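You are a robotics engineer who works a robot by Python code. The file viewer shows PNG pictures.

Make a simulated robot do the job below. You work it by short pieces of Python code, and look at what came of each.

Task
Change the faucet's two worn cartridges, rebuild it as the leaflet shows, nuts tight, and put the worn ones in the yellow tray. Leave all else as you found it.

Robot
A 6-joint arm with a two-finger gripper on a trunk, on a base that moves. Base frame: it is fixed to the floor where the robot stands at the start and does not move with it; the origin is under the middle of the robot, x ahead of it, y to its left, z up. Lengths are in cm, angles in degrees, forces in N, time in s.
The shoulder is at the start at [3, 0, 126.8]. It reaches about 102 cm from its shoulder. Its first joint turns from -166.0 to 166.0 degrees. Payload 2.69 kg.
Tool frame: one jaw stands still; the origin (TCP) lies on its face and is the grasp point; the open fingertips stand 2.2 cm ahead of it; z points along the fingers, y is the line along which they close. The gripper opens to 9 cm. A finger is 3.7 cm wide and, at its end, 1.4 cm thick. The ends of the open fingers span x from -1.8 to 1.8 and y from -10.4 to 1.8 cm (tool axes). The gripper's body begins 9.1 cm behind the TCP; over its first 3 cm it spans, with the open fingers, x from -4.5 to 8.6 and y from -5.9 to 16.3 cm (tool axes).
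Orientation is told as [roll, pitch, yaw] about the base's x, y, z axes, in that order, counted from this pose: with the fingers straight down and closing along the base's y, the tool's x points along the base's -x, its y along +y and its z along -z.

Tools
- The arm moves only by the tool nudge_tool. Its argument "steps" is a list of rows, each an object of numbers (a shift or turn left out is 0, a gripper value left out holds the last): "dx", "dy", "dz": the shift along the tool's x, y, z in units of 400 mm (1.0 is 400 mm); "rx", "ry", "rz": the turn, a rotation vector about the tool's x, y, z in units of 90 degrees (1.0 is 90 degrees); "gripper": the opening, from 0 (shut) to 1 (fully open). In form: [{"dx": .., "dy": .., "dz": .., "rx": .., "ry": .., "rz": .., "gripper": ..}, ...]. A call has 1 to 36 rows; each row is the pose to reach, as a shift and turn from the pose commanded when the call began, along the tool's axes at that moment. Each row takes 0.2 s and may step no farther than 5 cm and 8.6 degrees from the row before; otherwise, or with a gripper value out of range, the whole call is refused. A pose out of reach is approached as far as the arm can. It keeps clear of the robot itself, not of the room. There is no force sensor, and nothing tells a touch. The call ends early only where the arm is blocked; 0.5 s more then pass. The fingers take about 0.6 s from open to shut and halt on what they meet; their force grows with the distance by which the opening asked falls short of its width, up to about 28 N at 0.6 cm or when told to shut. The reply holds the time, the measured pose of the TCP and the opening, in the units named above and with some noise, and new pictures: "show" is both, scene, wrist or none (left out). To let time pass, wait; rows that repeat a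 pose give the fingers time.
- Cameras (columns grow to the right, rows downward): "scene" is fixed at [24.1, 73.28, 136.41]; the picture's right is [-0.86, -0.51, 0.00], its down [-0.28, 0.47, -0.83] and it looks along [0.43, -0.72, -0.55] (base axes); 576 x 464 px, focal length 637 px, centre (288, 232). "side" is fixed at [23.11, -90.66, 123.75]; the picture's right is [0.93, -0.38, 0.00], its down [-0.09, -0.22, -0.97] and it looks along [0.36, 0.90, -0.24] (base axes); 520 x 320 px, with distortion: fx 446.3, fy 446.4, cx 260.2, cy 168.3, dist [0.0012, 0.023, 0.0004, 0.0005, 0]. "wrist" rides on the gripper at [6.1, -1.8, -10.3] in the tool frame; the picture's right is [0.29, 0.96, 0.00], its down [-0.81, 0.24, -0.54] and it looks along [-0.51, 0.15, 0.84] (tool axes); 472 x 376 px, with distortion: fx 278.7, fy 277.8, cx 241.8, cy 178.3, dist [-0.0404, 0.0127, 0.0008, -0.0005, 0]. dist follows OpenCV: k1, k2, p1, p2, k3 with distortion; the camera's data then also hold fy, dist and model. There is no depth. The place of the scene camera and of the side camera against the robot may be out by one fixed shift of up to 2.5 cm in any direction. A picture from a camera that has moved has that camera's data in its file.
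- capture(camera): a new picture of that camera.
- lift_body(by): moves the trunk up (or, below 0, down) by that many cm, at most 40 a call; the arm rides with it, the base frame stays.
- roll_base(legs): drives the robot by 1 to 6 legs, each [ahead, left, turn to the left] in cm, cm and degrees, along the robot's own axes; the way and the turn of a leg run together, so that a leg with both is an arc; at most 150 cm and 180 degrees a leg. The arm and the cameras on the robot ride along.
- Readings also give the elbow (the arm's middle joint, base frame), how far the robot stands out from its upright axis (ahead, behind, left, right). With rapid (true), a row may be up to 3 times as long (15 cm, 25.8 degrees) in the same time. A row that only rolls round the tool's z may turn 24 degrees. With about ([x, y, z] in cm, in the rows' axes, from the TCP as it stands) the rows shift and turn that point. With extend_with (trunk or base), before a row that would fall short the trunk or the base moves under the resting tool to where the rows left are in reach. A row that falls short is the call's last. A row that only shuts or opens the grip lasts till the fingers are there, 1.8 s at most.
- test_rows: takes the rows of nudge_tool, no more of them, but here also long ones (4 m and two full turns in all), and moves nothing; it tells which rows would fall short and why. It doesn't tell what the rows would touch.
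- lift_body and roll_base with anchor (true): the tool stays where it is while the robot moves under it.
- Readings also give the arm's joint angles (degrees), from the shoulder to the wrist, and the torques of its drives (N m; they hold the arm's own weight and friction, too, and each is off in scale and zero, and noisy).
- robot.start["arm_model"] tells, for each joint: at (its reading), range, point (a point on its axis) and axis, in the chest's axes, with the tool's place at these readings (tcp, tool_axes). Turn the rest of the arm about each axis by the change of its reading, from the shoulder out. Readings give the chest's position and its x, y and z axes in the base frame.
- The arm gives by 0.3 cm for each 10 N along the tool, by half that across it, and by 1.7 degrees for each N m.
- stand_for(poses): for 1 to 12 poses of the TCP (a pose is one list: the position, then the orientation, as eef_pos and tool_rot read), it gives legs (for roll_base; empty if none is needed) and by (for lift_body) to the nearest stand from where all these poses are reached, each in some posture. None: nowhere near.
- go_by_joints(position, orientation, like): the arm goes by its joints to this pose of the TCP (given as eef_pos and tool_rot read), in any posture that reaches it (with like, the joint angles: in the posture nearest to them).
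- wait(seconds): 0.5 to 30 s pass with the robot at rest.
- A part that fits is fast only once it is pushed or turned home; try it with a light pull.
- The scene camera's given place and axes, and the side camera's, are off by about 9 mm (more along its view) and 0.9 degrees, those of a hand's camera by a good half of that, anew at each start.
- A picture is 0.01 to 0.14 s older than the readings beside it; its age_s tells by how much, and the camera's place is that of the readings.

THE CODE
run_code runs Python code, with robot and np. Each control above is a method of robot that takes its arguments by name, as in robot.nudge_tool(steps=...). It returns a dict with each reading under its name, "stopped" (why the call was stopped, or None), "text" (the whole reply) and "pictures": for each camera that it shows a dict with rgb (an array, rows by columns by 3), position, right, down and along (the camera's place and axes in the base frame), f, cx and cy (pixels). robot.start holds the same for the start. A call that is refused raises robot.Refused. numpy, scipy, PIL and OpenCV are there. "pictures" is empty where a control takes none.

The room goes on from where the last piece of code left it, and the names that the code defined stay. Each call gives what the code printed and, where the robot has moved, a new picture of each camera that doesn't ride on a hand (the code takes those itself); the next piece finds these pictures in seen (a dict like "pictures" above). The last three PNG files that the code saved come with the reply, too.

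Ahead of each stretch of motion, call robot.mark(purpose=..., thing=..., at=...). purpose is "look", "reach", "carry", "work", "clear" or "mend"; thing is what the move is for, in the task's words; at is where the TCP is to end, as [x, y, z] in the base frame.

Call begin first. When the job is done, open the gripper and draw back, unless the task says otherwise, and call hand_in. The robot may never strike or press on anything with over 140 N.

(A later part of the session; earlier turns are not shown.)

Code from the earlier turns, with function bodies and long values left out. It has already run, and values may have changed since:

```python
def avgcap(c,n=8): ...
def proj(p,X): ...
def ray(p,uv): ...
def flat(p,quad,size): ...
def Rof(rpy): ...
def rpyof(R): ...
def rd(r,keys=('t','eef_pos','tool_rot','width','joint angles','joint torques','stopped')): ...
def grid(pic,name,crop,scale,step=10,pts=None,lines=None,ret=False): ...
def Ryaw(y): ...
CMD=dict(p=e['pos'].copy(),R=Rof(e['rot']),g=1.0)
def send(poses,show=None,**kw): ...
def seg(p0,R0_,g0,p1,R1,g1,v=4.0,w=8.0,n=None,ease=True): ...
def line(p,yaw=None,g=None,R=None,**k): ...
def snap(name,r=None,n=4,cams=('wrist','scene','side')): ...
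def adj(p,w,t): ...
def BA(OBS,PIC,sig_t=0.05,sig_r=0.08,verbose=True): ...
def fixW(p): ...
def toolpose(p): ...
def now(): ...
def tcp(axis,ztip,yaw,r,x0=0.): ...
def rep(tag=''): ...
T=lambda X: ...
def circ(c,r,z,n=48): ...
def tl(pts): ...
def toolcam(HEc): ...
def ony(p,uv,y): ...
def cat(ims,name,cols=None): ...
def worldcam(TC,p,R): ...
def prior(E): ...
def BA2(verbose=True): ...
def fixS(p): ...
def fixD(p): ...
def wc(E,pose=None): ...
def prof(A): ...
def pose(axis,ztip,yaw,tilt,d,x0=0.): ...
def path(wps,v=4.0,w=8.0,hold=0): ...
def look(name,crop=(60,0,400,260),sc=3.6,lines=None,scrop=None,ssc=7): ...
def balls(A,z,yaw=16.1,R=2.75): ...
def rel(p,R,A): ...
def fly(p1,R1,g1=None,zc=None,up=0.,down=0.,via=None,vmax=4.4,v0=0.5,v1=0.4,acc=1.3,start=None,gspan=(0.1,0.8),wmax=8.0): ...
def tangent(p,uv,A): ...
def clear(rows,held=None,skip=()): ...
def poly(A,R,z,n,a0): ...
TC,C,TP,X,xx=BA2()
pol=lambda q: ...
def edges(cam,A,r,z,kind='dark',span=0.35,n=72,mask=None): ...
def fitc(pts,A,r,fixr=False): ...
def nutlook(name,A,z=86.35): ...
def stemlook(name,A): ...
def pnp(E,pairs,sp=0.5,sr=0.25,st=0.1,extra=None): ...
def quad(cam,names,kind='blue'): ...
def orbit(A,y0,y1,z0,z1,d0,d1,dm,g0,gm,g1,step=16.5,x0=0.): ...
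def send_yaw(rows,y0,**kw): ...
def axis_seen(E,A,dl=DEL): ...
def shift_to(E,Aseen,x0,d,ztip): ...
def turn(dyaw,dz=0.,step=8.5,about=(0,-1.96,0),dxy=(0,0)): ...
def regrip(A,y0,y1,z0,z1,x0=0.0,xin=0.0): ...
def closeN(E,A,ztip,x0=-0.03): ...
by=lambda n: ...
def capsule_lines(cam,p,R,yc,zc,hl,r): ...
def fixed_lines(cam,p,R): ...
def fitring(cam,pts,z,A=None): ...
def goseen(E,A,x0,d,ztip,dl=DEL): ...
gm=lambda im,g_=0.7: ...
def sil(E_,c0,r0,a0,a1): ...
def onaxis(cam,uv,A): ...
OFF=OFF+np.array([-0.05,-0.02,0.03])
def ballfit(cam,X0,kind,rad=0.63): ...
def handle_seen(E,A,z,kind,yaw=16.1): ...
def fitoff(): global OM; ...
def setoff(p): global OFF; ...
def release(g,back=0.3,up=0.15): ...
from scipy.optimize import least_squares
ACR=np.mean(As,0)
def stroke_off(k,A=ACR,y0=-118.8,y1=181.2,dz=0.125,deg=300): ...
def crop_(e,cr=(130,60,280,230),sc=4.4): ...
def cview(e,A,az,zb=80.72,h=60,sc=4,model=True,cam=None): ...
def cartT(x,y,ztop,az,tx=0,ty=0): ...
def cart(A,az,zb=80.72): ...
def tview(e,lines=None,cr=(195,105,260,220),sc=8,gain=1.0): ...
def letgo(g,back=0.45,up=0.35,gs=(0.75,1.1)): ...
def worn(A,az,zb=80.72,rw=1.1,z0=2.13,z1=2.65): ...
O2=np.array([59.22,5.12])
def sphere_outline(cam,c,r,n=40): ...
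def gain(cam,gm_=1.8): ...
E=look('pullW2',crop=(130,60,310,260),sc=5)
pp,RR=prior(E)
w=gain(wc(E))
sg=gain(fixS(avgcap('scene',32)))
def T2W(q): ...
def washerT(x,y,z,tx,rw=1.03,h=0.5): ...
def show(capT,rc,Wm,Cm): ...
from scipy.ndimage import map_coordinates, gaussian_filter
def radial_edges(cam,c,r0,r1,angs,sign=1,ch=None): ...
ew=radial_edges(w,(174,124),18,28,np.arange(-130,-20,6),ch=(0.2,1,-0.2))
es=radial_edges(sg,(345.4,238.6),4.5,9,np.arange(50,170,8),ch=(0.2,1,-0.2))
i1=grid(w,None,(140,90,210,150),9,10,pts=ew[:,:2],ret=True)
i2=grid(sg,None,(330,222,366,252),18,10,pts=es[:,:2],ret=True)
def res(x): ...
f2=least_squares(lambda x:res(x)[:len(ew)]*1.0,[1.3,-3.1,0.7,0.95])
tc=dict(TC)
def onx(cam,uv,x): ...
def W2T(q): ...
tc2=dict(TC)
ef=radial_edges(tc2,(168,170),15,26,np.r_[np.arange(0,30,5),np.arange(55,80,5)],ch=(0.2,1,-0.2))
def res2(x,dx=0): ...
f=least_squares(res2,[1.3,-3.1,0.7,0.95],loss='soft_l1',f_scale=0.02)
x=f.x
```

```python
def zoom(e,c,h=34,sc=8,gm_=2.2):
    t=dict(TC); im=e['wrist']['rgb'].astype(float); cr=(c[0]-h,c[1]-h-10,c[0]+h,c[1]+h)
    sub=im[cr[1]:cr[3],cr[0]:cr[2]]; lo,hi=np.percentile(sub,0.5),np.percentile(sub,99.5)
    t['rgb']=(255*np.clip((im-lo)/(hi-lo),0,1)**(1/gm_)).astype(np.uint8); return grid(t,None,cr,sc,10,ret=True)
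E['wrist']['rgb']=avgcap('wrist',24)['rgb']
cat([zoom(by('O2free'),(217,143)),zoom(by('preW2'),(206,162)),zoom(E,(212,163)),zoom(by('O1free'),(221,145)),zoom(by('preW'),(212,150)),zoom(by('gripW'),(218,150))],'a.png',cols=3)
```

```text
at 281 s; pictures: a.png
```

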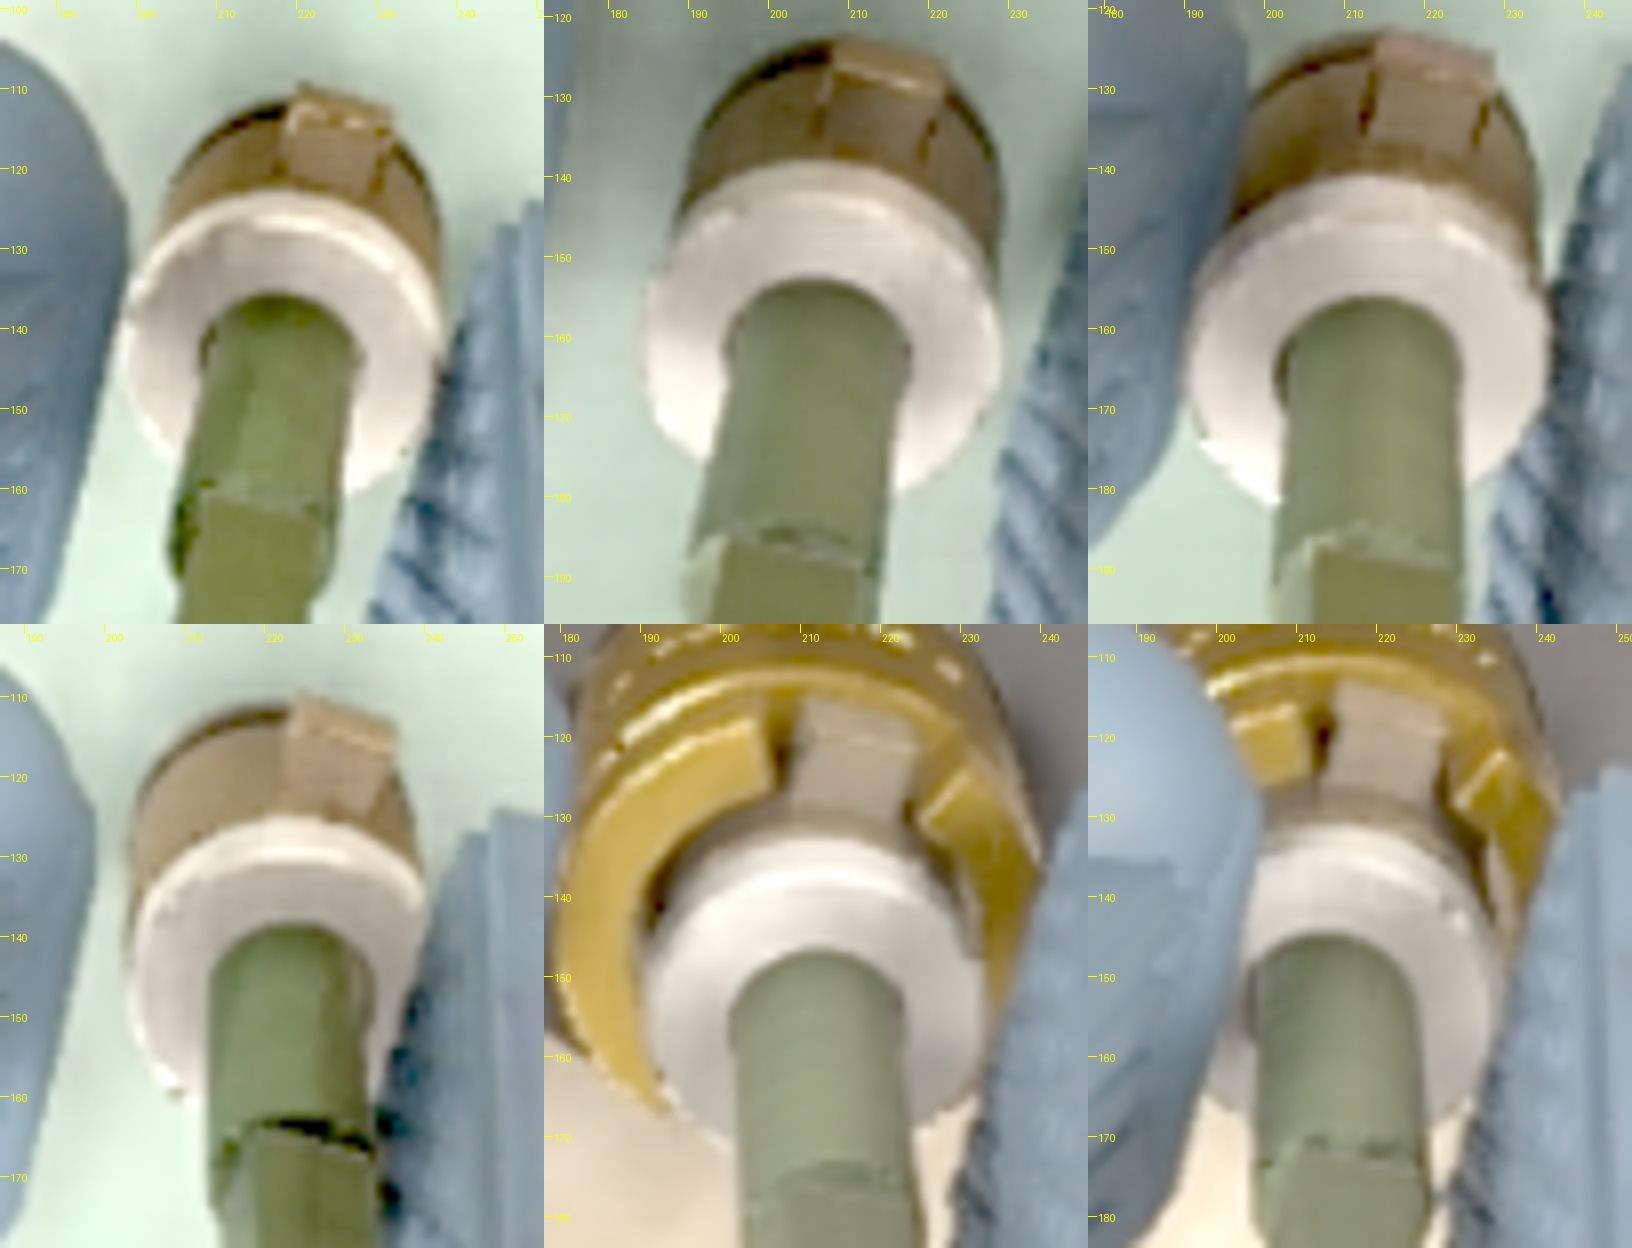

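```python
R=CMD['R']; pa=CMD['p'].copy(); g_=CMD['g']
robot.mark(purpose='mend',thing='hot washer',at=list(map(float,pa+OFF+[0,0,-0.72])))
R2=pose(O2,80,-45,2.5,0)[1]; piv=np.array([0,0,0.5]); p2=pa+[0,0,-1.0+0.3]+R@piv-R2@piv
send([(pa+[0,0,-0.45],R,g_),(pa+[0,0,-0.8],R,g_),(pa+[0,0,-1.0],R,g_),(pa+[0,0,-1.0],R,g_),(pa+[0,0,-1.0],R,2.15/9),(pa+[0,0,-1.0],R,2.5/9),(p2,R2,2.5/9)])
E=look('preW2b',crop=(130,60,310,260),sc=5); print(rel(*prior(E),O2))
pp,RR=prior(E); E['wrist']['rgb']=avgcap('wrist',24)['rgb']; w=gain(wc(E)); sg=gain(fixS(avgcap('scene',32)))
show((1.2,-3.7,0.85),1.0,washerT(-0.05,-1.12,0.95,2.5,rw=1.04),cartT(-0.05,-1.07,-3.1,-3,tx=-2.5)[:4])
```

```text
preW2b t 283.8 tool [59.97  5.94 84.01] [  2.29  -0.1  -45.02] cmd+off [60.04  5.87 84.25] [  2.5   0.  -45. ] d [-0.07  0.07 -0.24] w 2.48 tq [-0.08, -31.55, -0.32, -3.14, 0.01, -0.45, -0.3]
{'x0': np.float64(-0.05), 'd': np.float64(1.2), 'ztip': np.float64(81.81), 'rpy': array([  2.29,  -0.1 , -45.02])}
at 284 s; pictures: scene, side, a.png, b.png
```

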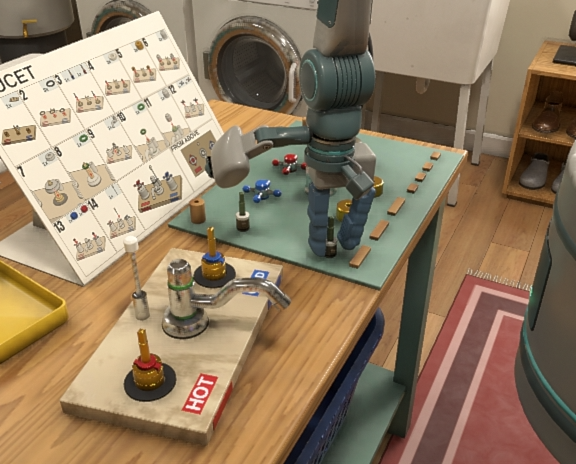

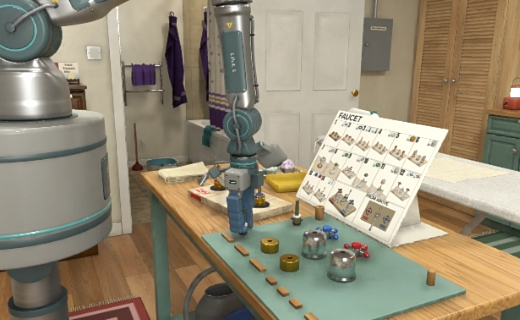

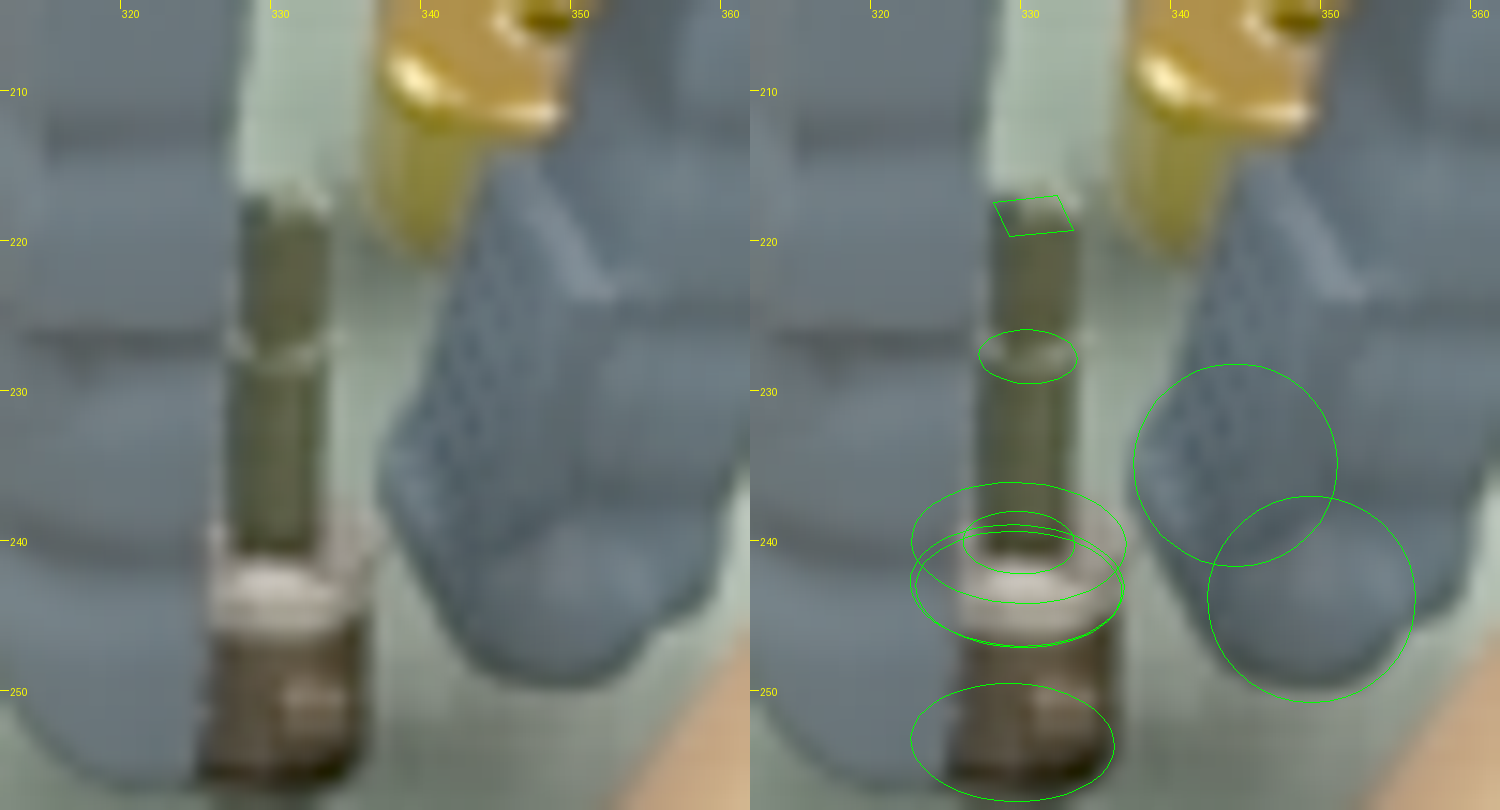

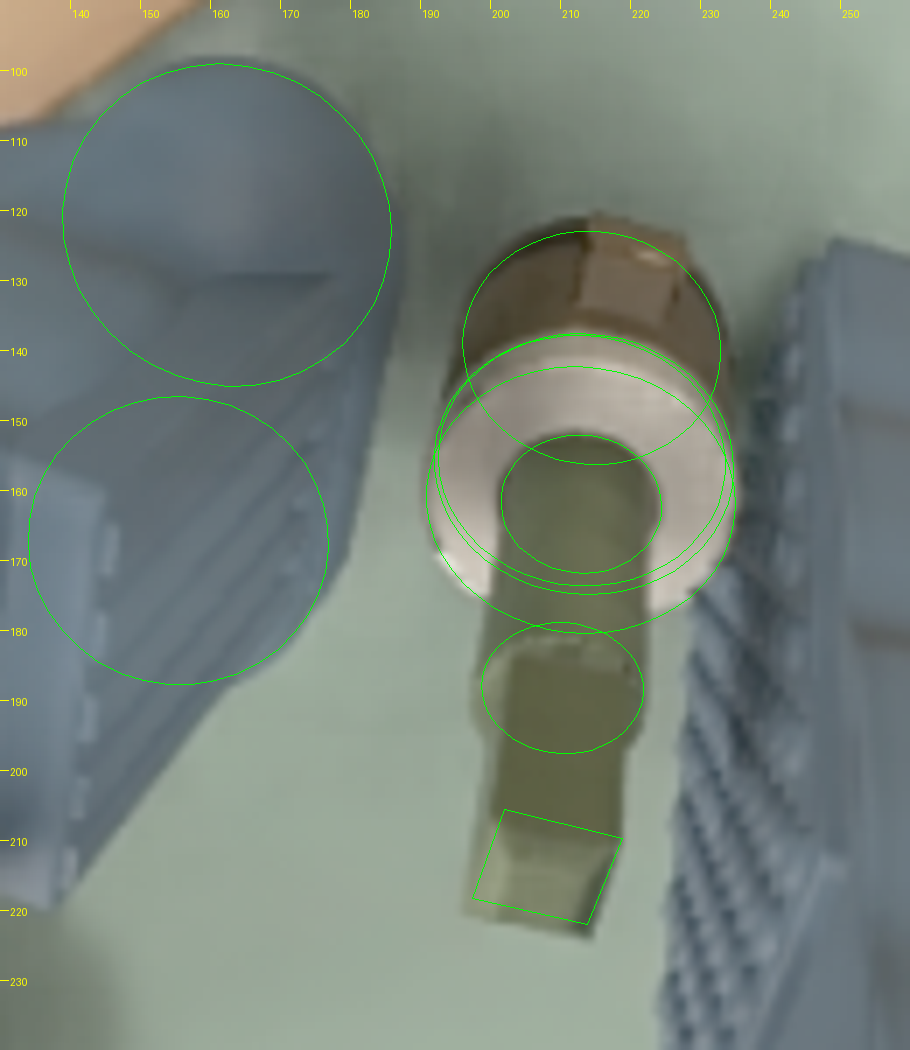

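```python
R=CMD['R']; pa=CMD['p'].copy()
send([(pa,R,2.19/9),(pa,R,1.88/9),(pa,R,1.88/9)])
E=look('gripW2b',crop=(130,60,310,260),sc=5); print(rel(*prior(E),O2))
pp,RR=prior(E); E['wrist']['rgb']=avgcap('wrist',24)['rgb']; w=gain(wc(E)); sg=gain(fixS(avgcap('scene',32)))
show((1.2,-3.2,0.8),1.0,washerT(-0.05,-1.12,0.87,2.5,rw=1.04),cartT(-0.05,-1.07,-3.2,-3,tx=-2.5)[:4])
cat([zoom(by('preW2b'),(212,160)),zoom(E,(212,160))],'c.png',cols=2)
```

```text
gripW2b t 284.8 tool [59.92  5.98 84.  ] [  2.42   0.01 -44.9 ] cmd+off [60.04  5.87 84.25] [  2.5   0.  -45. ] d [-0.12  0.11 -0.24] w 2.01 tq [-0.43, -31.28, -0.9, -3.21, -0.01, -0.38, -0.2]
{'x0': np.float64(-0.11), 'd': np.float64(1.19), 'ztip': np.float64(81.81), 'rpy': array([  2.42,   0.01, -44.9 ])}
at 285 s; pictures: scene, side, a.png, b.png, c.png
```

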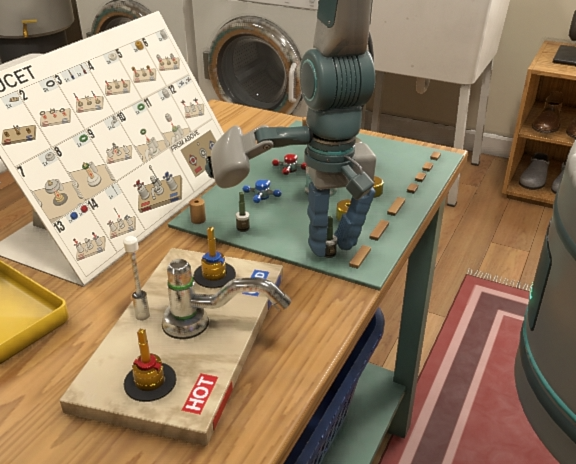

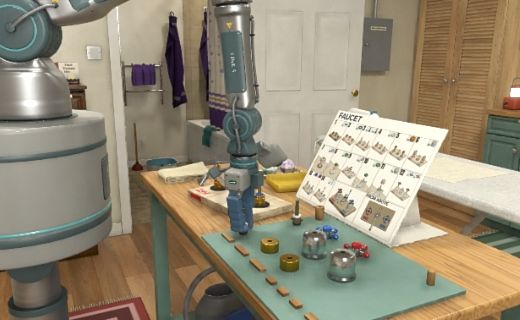

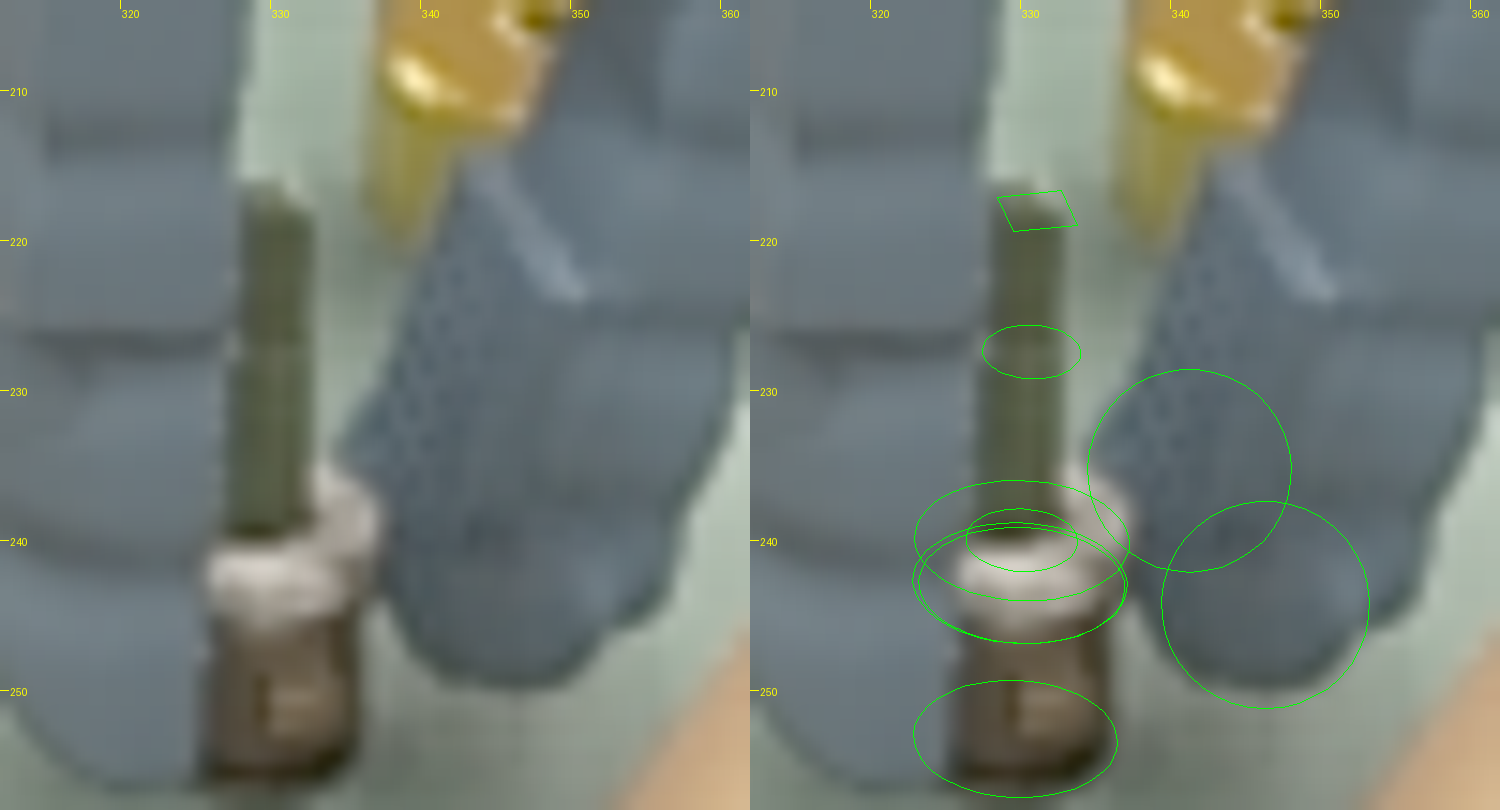

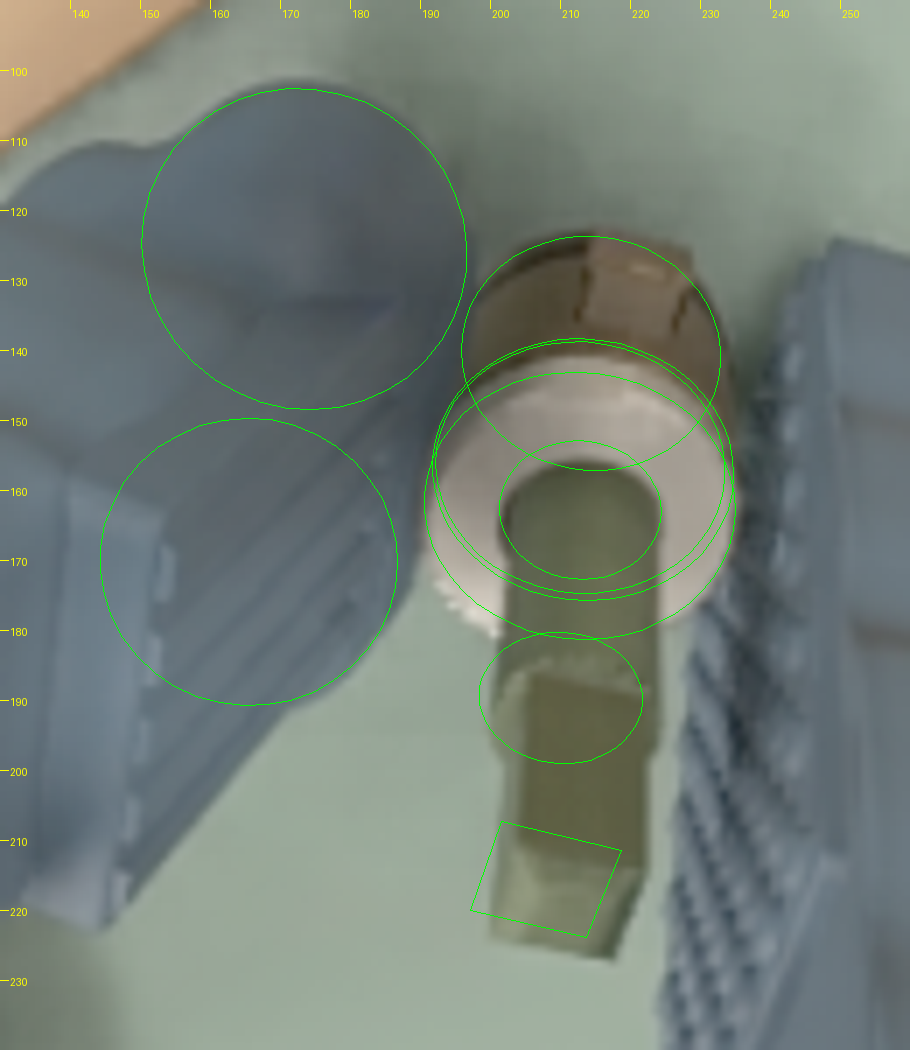

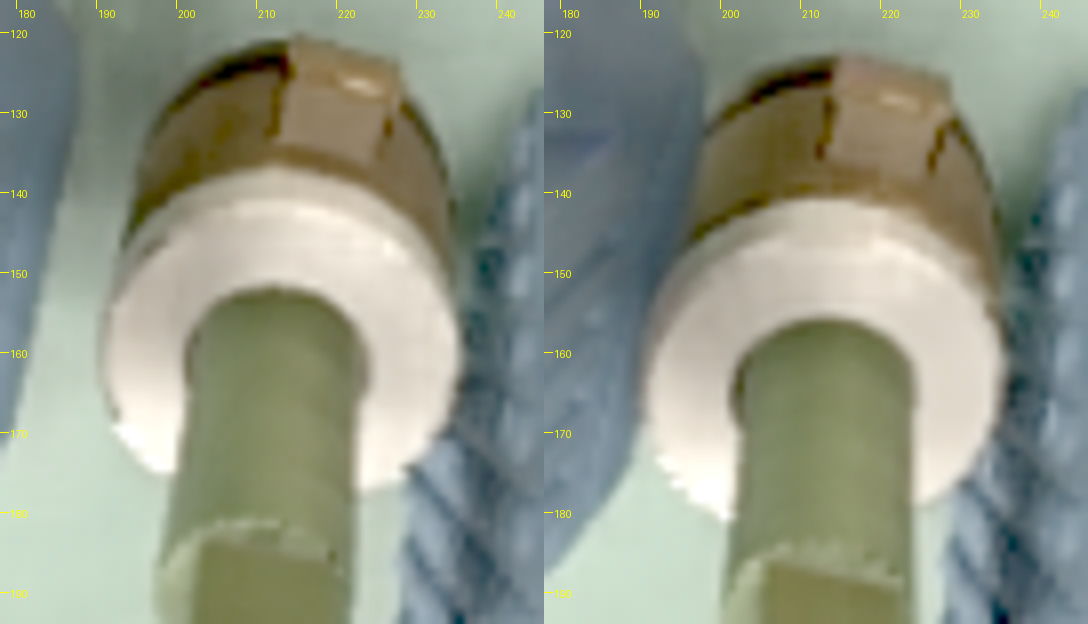

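```python
R=CMD['R']; pa=CMD['p'].copy()
R2=pose(O2,80,-45,2.0,0)[1]; p2=pa+[0,0,0.27]+R@piv-R2@piv
robot.mark(purpose='mend',thing='hot washer',at=list(map(float,p2+OFF)))
send([(pa,R,2.19/9),(pa,R,2.5/9),(p2,R2,2.5/9)])
E=look('preW2c',crop=(130,60,310,260),sc=5); print(rel(*prior(E),O2)); E['wrist']['rgb']=avgcap('wrist',16)['rgb']
send([(p2,R2,2.19/9),(p2,R2,1.88/9),(p2,R2,1.88/9)])
E=look('gripW2c',crop=(130,60,310,260),sc=5); print(rel(*prior(E),O2))
pp,RR=prior(E); E['wrist']['rgb']=avgcap('wrist',24)['rgb']; w=gain(wc(E)); sg=gain(fixS(avgcap('scene',32)))
cr=(312,204,362,262)
cat([grid(gain(fixS(by('preW2c')['scene'])),None,cr,14,10,ret=True),grid(sg,None,cr,14,10,ret=True)],'a.png',cols=2)
cat([zoom(by(n),(212,170),h=50,sc=5) for n in ('preW2b','preW2c','gripW2c')],'b.png',cols=3)
```

```text
preW2c t 286.1 tool [59.96  6.   84.26] [  2.05  -0.33 -44.94] cmd+off [60.04  5.87 84.52] [  2.   0. -45.] d [-0.08  0.13 -0.26] w 2.51 tq [-1.36, -30.85, -0.77, -3.46, -0.04, -0.41, -0.26]
{'x0': np.float64(-0.09), 'd': np.float64(1.22), 'ztip': np.float64(82.06), 'rpy': array([  2.05,  -0.33, -44.94])}
gripW2c t 287.2 tool [59.92  6.01 84.33] [  1.88  -0.17 -44.94] cmd+off [60.04  5.87 84.52] [  2.   0. -45.] d [-0.11  0.14 -0.19] w 1.99 tq [0.15, -30.43, -0.39, -3.36, -0.08, -0.38, -0.17]
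{'x0': np.float64(-0.12), 'd': np.float64(1.2), 'ztip': np.float64(82.13), 'rpy': array([  1.88,  -0.17, -44.94])}
at 287 s; pictures: scene, side, a.png, b.png
```

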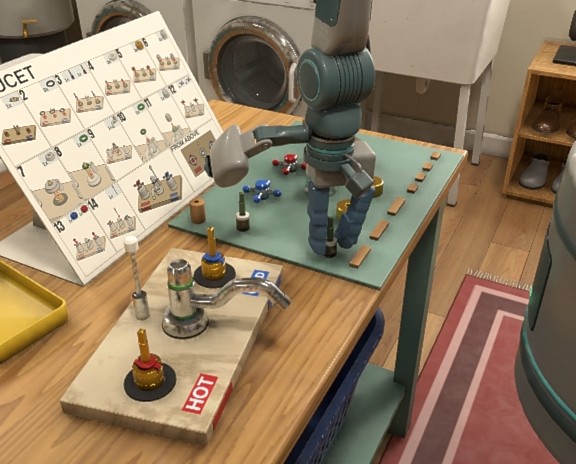

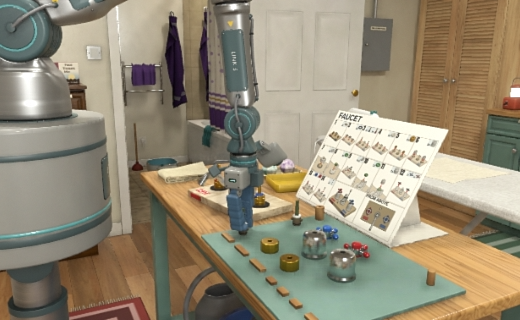

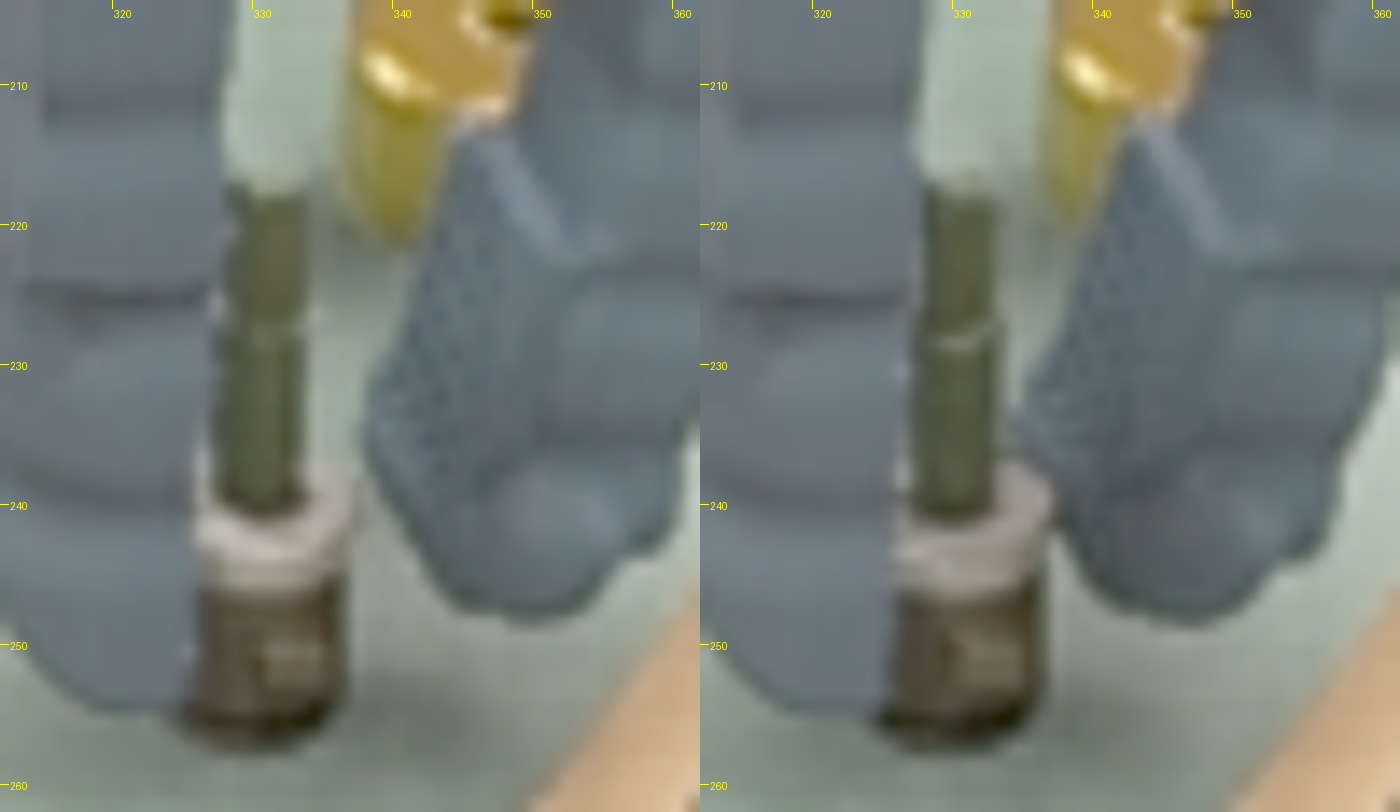

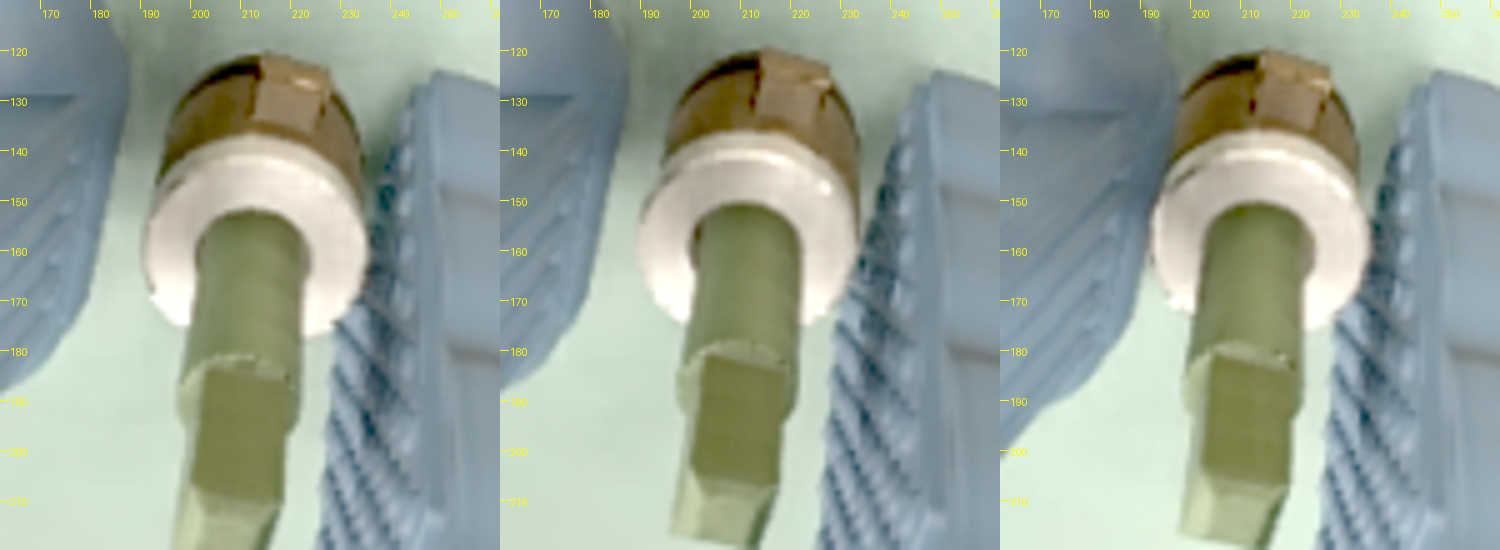

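```python
R=CMD['R']; pa=CMD['p'].copy()
robot.mark(purpose='carry',thing='hot washer',at=list(map(float,pose(ACR,85.4,-45,2,1.1,0)[0])))
send([(pa+[0,0,z],R,CMD['g']) for z in (0.2,0.55,1.0)])
E=look('pullW2c',crop=(130,60,310,260),sc=5); print(rel(*prior(E),O2))
pp,RR=prior(E); E['wrist']['rgb']=avgcap('wrist',24)['rgb']; w=gain(wc(E)); sg=gain(fixS(avgcap('scene',32)))
grid(sg,'a.png',cr,14,10)
cat([zoom(by(n),(212,170),h=50,sc=6) for n in ('gripW2c','pullW2c')],'b.png',cols=2)
```

```text
pullW2c t 288.2 tool [59.91  5.97 85.33] [  1.99  -0.21 -44.78] cmd+off [60.04  5.87 85.52] [  2.   0. -45.] d [-0.13  0.1  -0.19] w 1.99 tq [-0.2, -30.64, 0.07, -3.16, -0.06, -0.4, -0.22]
{'x0': np.float64(-0.1), 'd': np.float64(1.17), 'ztip': np.float64(83.13), 'rpy': array([  1.99,  -0.21, -44.78])}
at 288 s; pictures: scene, side, a.png, b.png
```

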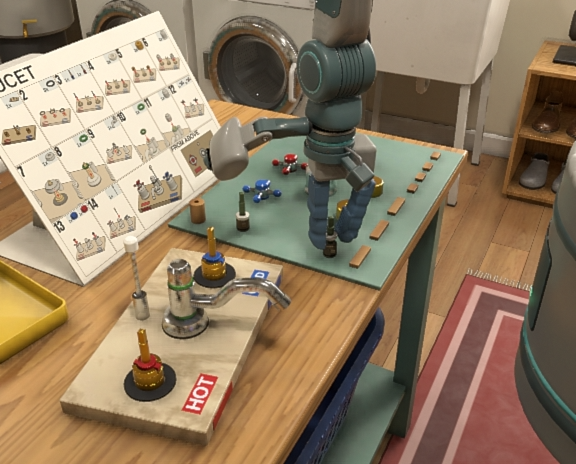

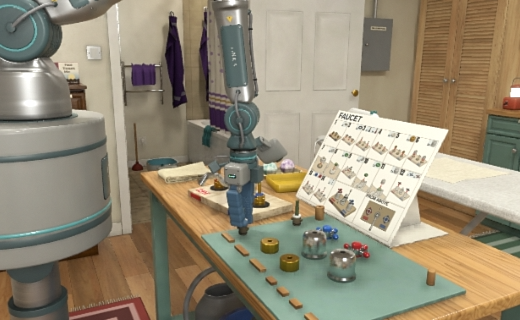

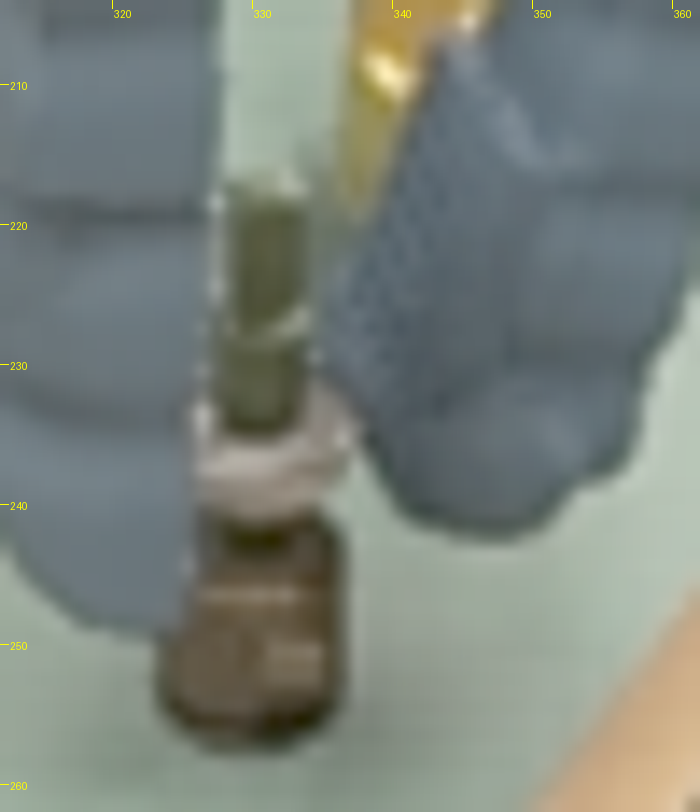

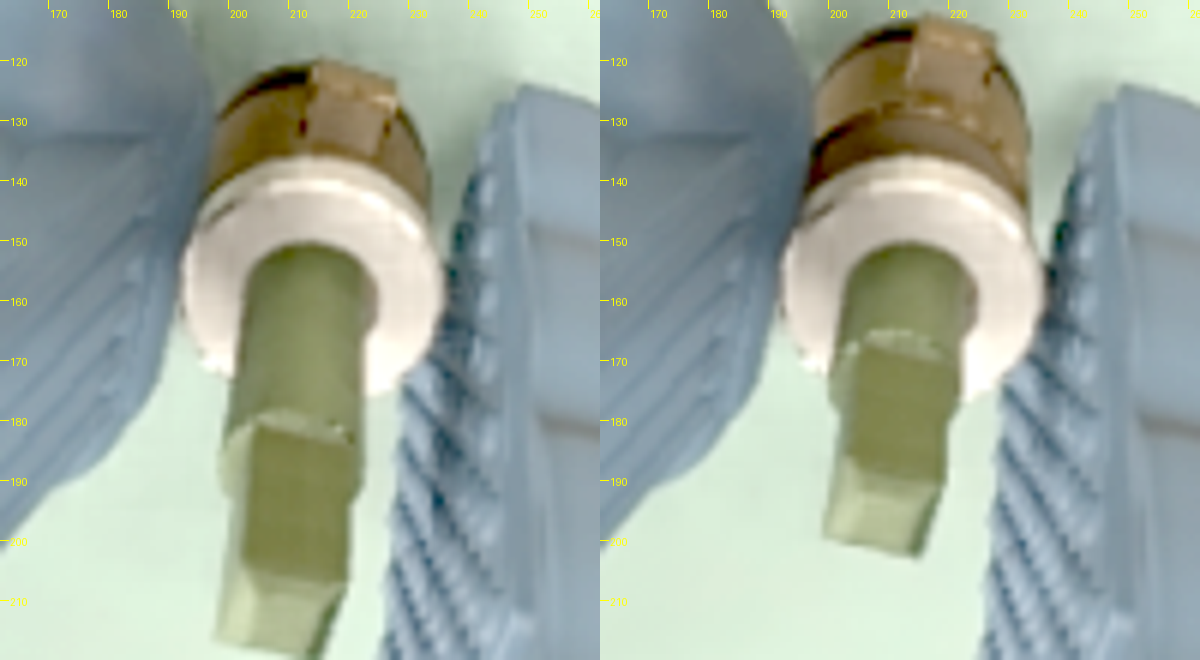

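```python
Wm=washerT(-0.1,-1.06,1.12,1.5,rw=1.04)
cat([tview(E,Wm,cr=(180,110,250,210),sc=9,gain=1.6),tview(E,cartT(-0.12,-1.07,-1.95,-3,tx=-2.0),cr=(180,110,250,210),sc=9,gain=1.6)],'a.png',cols=2)
```

```text
at 288 s; pictures: a.png
```

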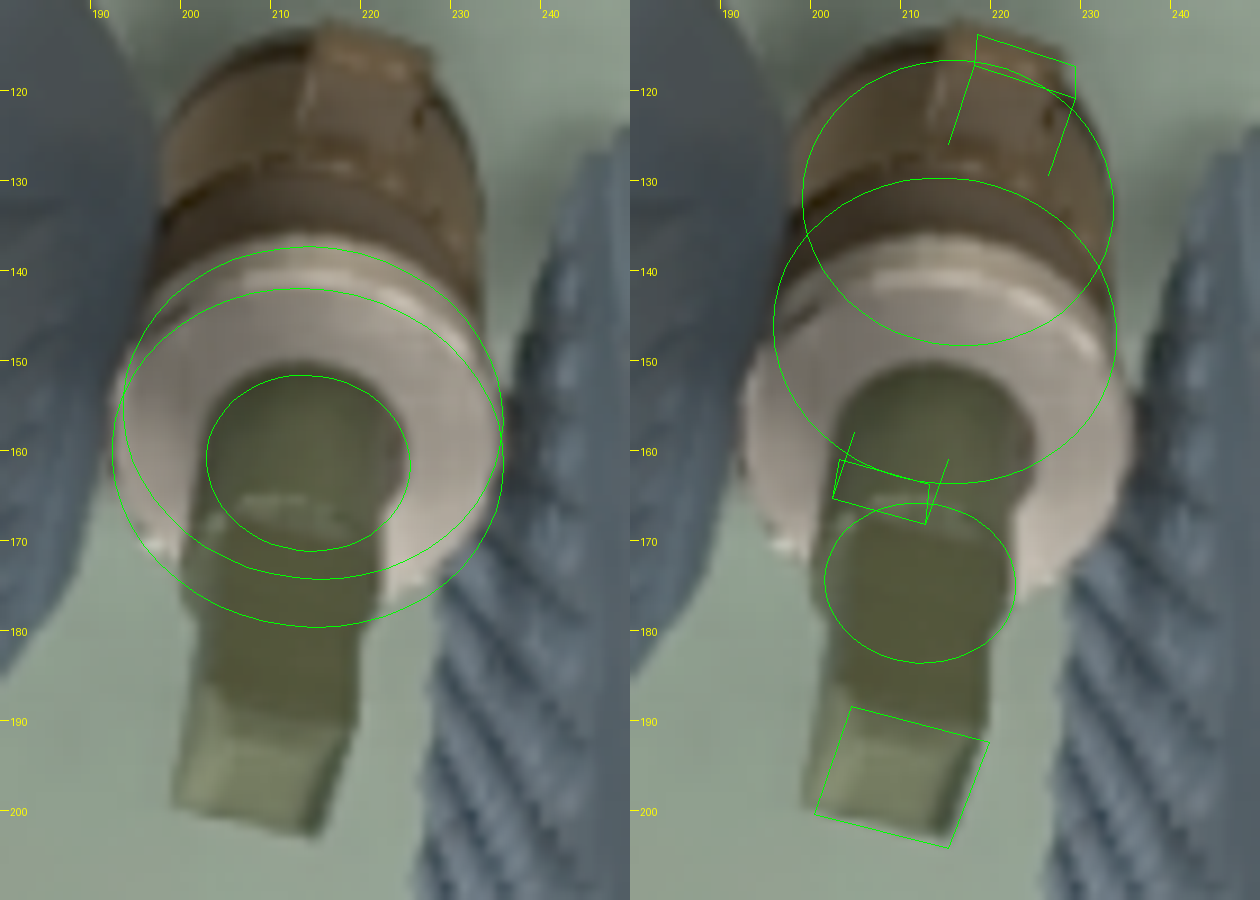

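```python
setoff(ACR); p,R=pose(ACR,89.6,-45,2,1.1,-0.03)
rows=fly(p,R,zc=96.6,up=4.3,down=1.6,v0=0.4,v1=0.3,acc=1.0)
g=clear(rows,skip=('valveR','stemR','O2'))
if g>0.8:
    send(rows)
    E=look('aboveW2',crop=(130,60,310,260),sc=5); A_=axis_seen(E,ACR); print(rel(*prior(E),A_))
    E['wrist']['rgb']=avgcap('wrist',16)['rgb']; w=gain(wc(E),1.4); pp,RR=prior(E); sg=fixS(avgcap('scene',24))
    cat([grid(w,None,(170,55,260,200),6.5,10,ret=True),grid(w,None,(170,55,260,200),6.5,10,lines=[proj(w,l) for l in cart(A_,16.5,83.5)],ret=True)],'a.png',cols=2)
    grid(sg,'b.png',(112,300,182,390),10,10)
```

```text
rows 18 gaps {'col': 2.8, 'sp2': 2.9, 'sp3': 2.9}
aboveW2 t 292.8 tool [64.44 39.97 91.93] [  1.87  -0.25 -44.92] cmd+off [64.39 40.   91.8 ] [  2.   0. -45.] d [ 0.06 -0.02  0.13] w 1.99 tq [-0.66, -34.2, 0.2, -6.08, -0.04, -0.35, -0.24]
{'x0': np.float64(-0.09), 'd': np.float64(1.06), 'ztip': np.float64(89.73), 'rpy': array([  1.87,  -0.25, -44.92])}
at 293 s; pictures: scene, side, a.png, b.png
```

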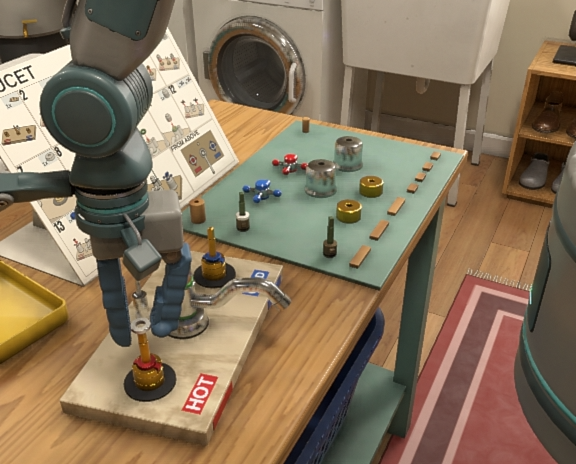

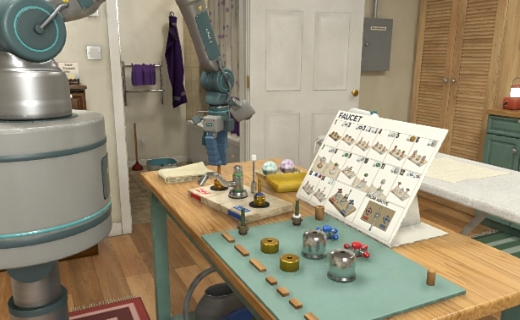

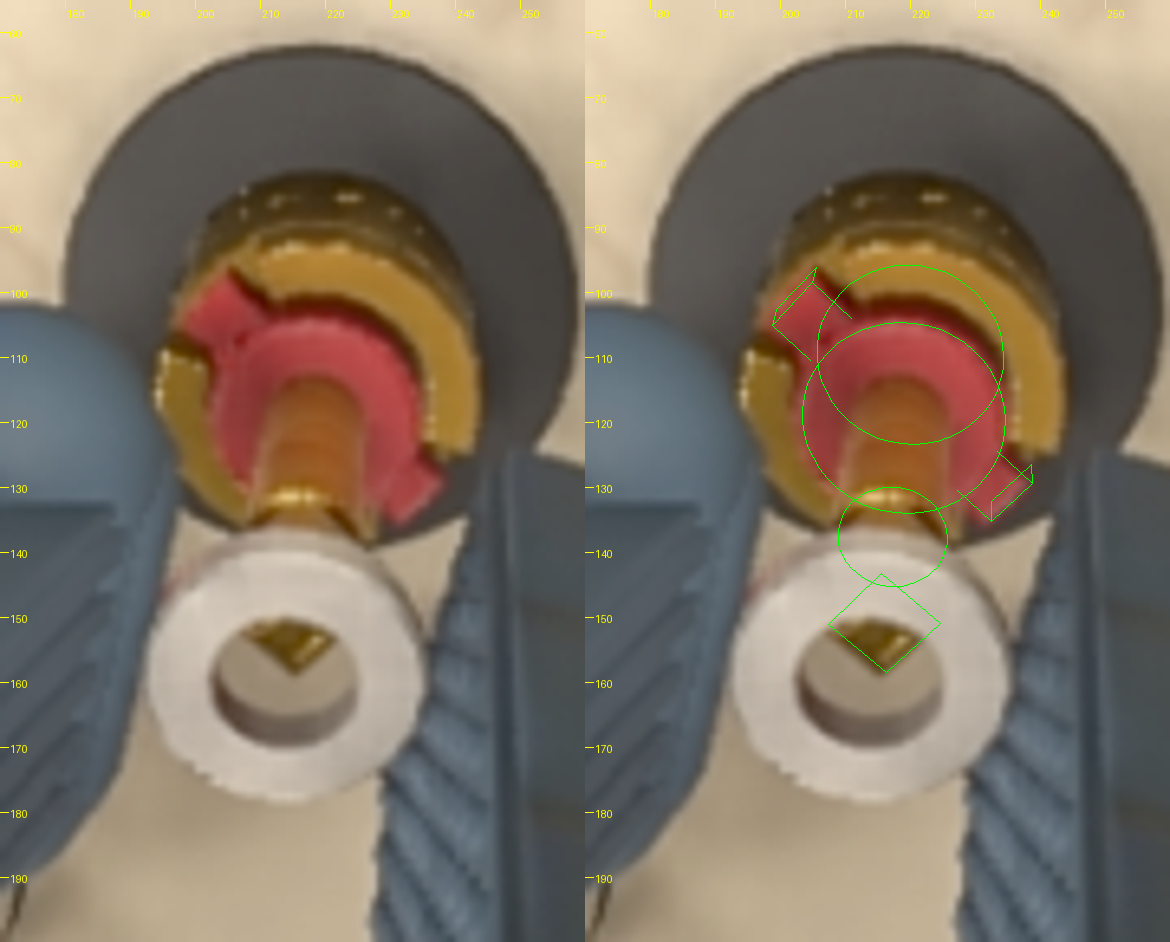

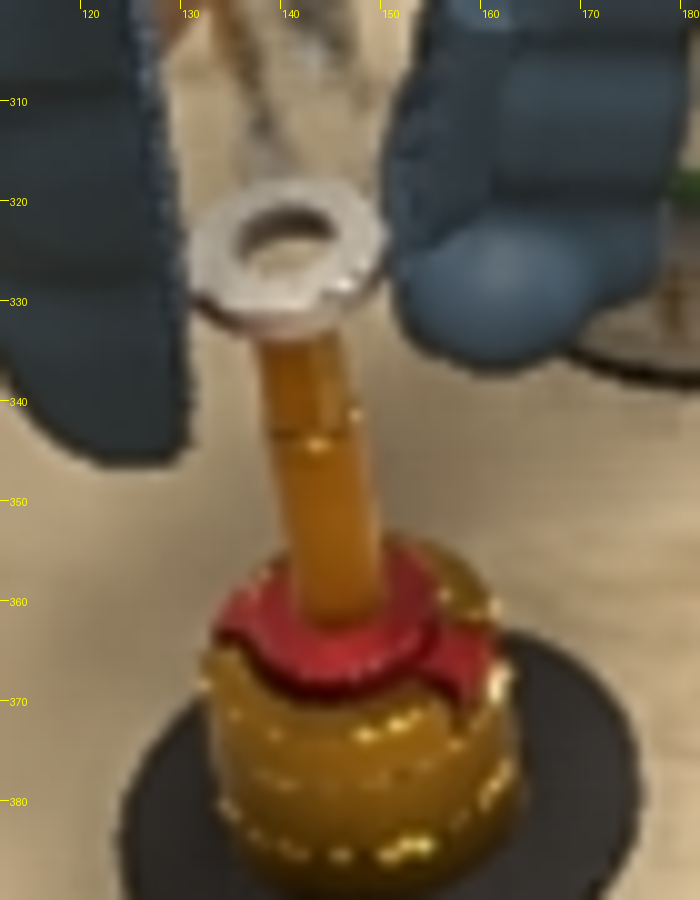

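```python
dv=shift_to(E,A_,-0.04,1.09,89.73); dv[2]=0; print(dv)
pa=CMD['p'].copy(); R=CMD['R']
send([(pa+dv+[0,0,-z],R,CMD['g']) for z in (0.2,0.45,0.7,1.0,1.4,1.8)])
E=look('onW2',crop=(130,60,310,260),sc=5); A_=axis_seen(E,ACR); print(rel(*prior(E),A_))
E['wrist']['rgb']=avgcap('wrist',16)['rgb']; w=gain(wc(E),1.4); pp,RR=prior(E); sg=fixS(avgcap('scene',24))
cat([grid(w,None,(170,55,260,200),6.5,10,ret=True),grid(w,None,(170,55,260,200),6.5,10,lines=[proj(w,l) for l in cart(A_,16.5,83.5)],ret=True)],'a.png',cols=2)
grid(sg,'b.png',(112,300,182,390),10,10)
```

```text
[ 0.06 -0.01  0.  ]
onW2 t 294.4 tool [64.36 39.99 90.09] [  1.88  -0.23 -44.85] cmd+off [64.44 39.98 90.  ] [  2.   0. -45.] d [-0.08  0.01  0.09] w 1.99 tq [-1.41, -33.28, 0.01, -6.64, -0.04, -0.46, -0.17]
{'x0': np.float64(-0.03), 'd': np.float64(1.14), 'ztip': np.float64(87.89), 'rpy': array([  1.88,  -0.23, -44.85])}
at 294 s; pictures: scene, side, a.png, b.png
```

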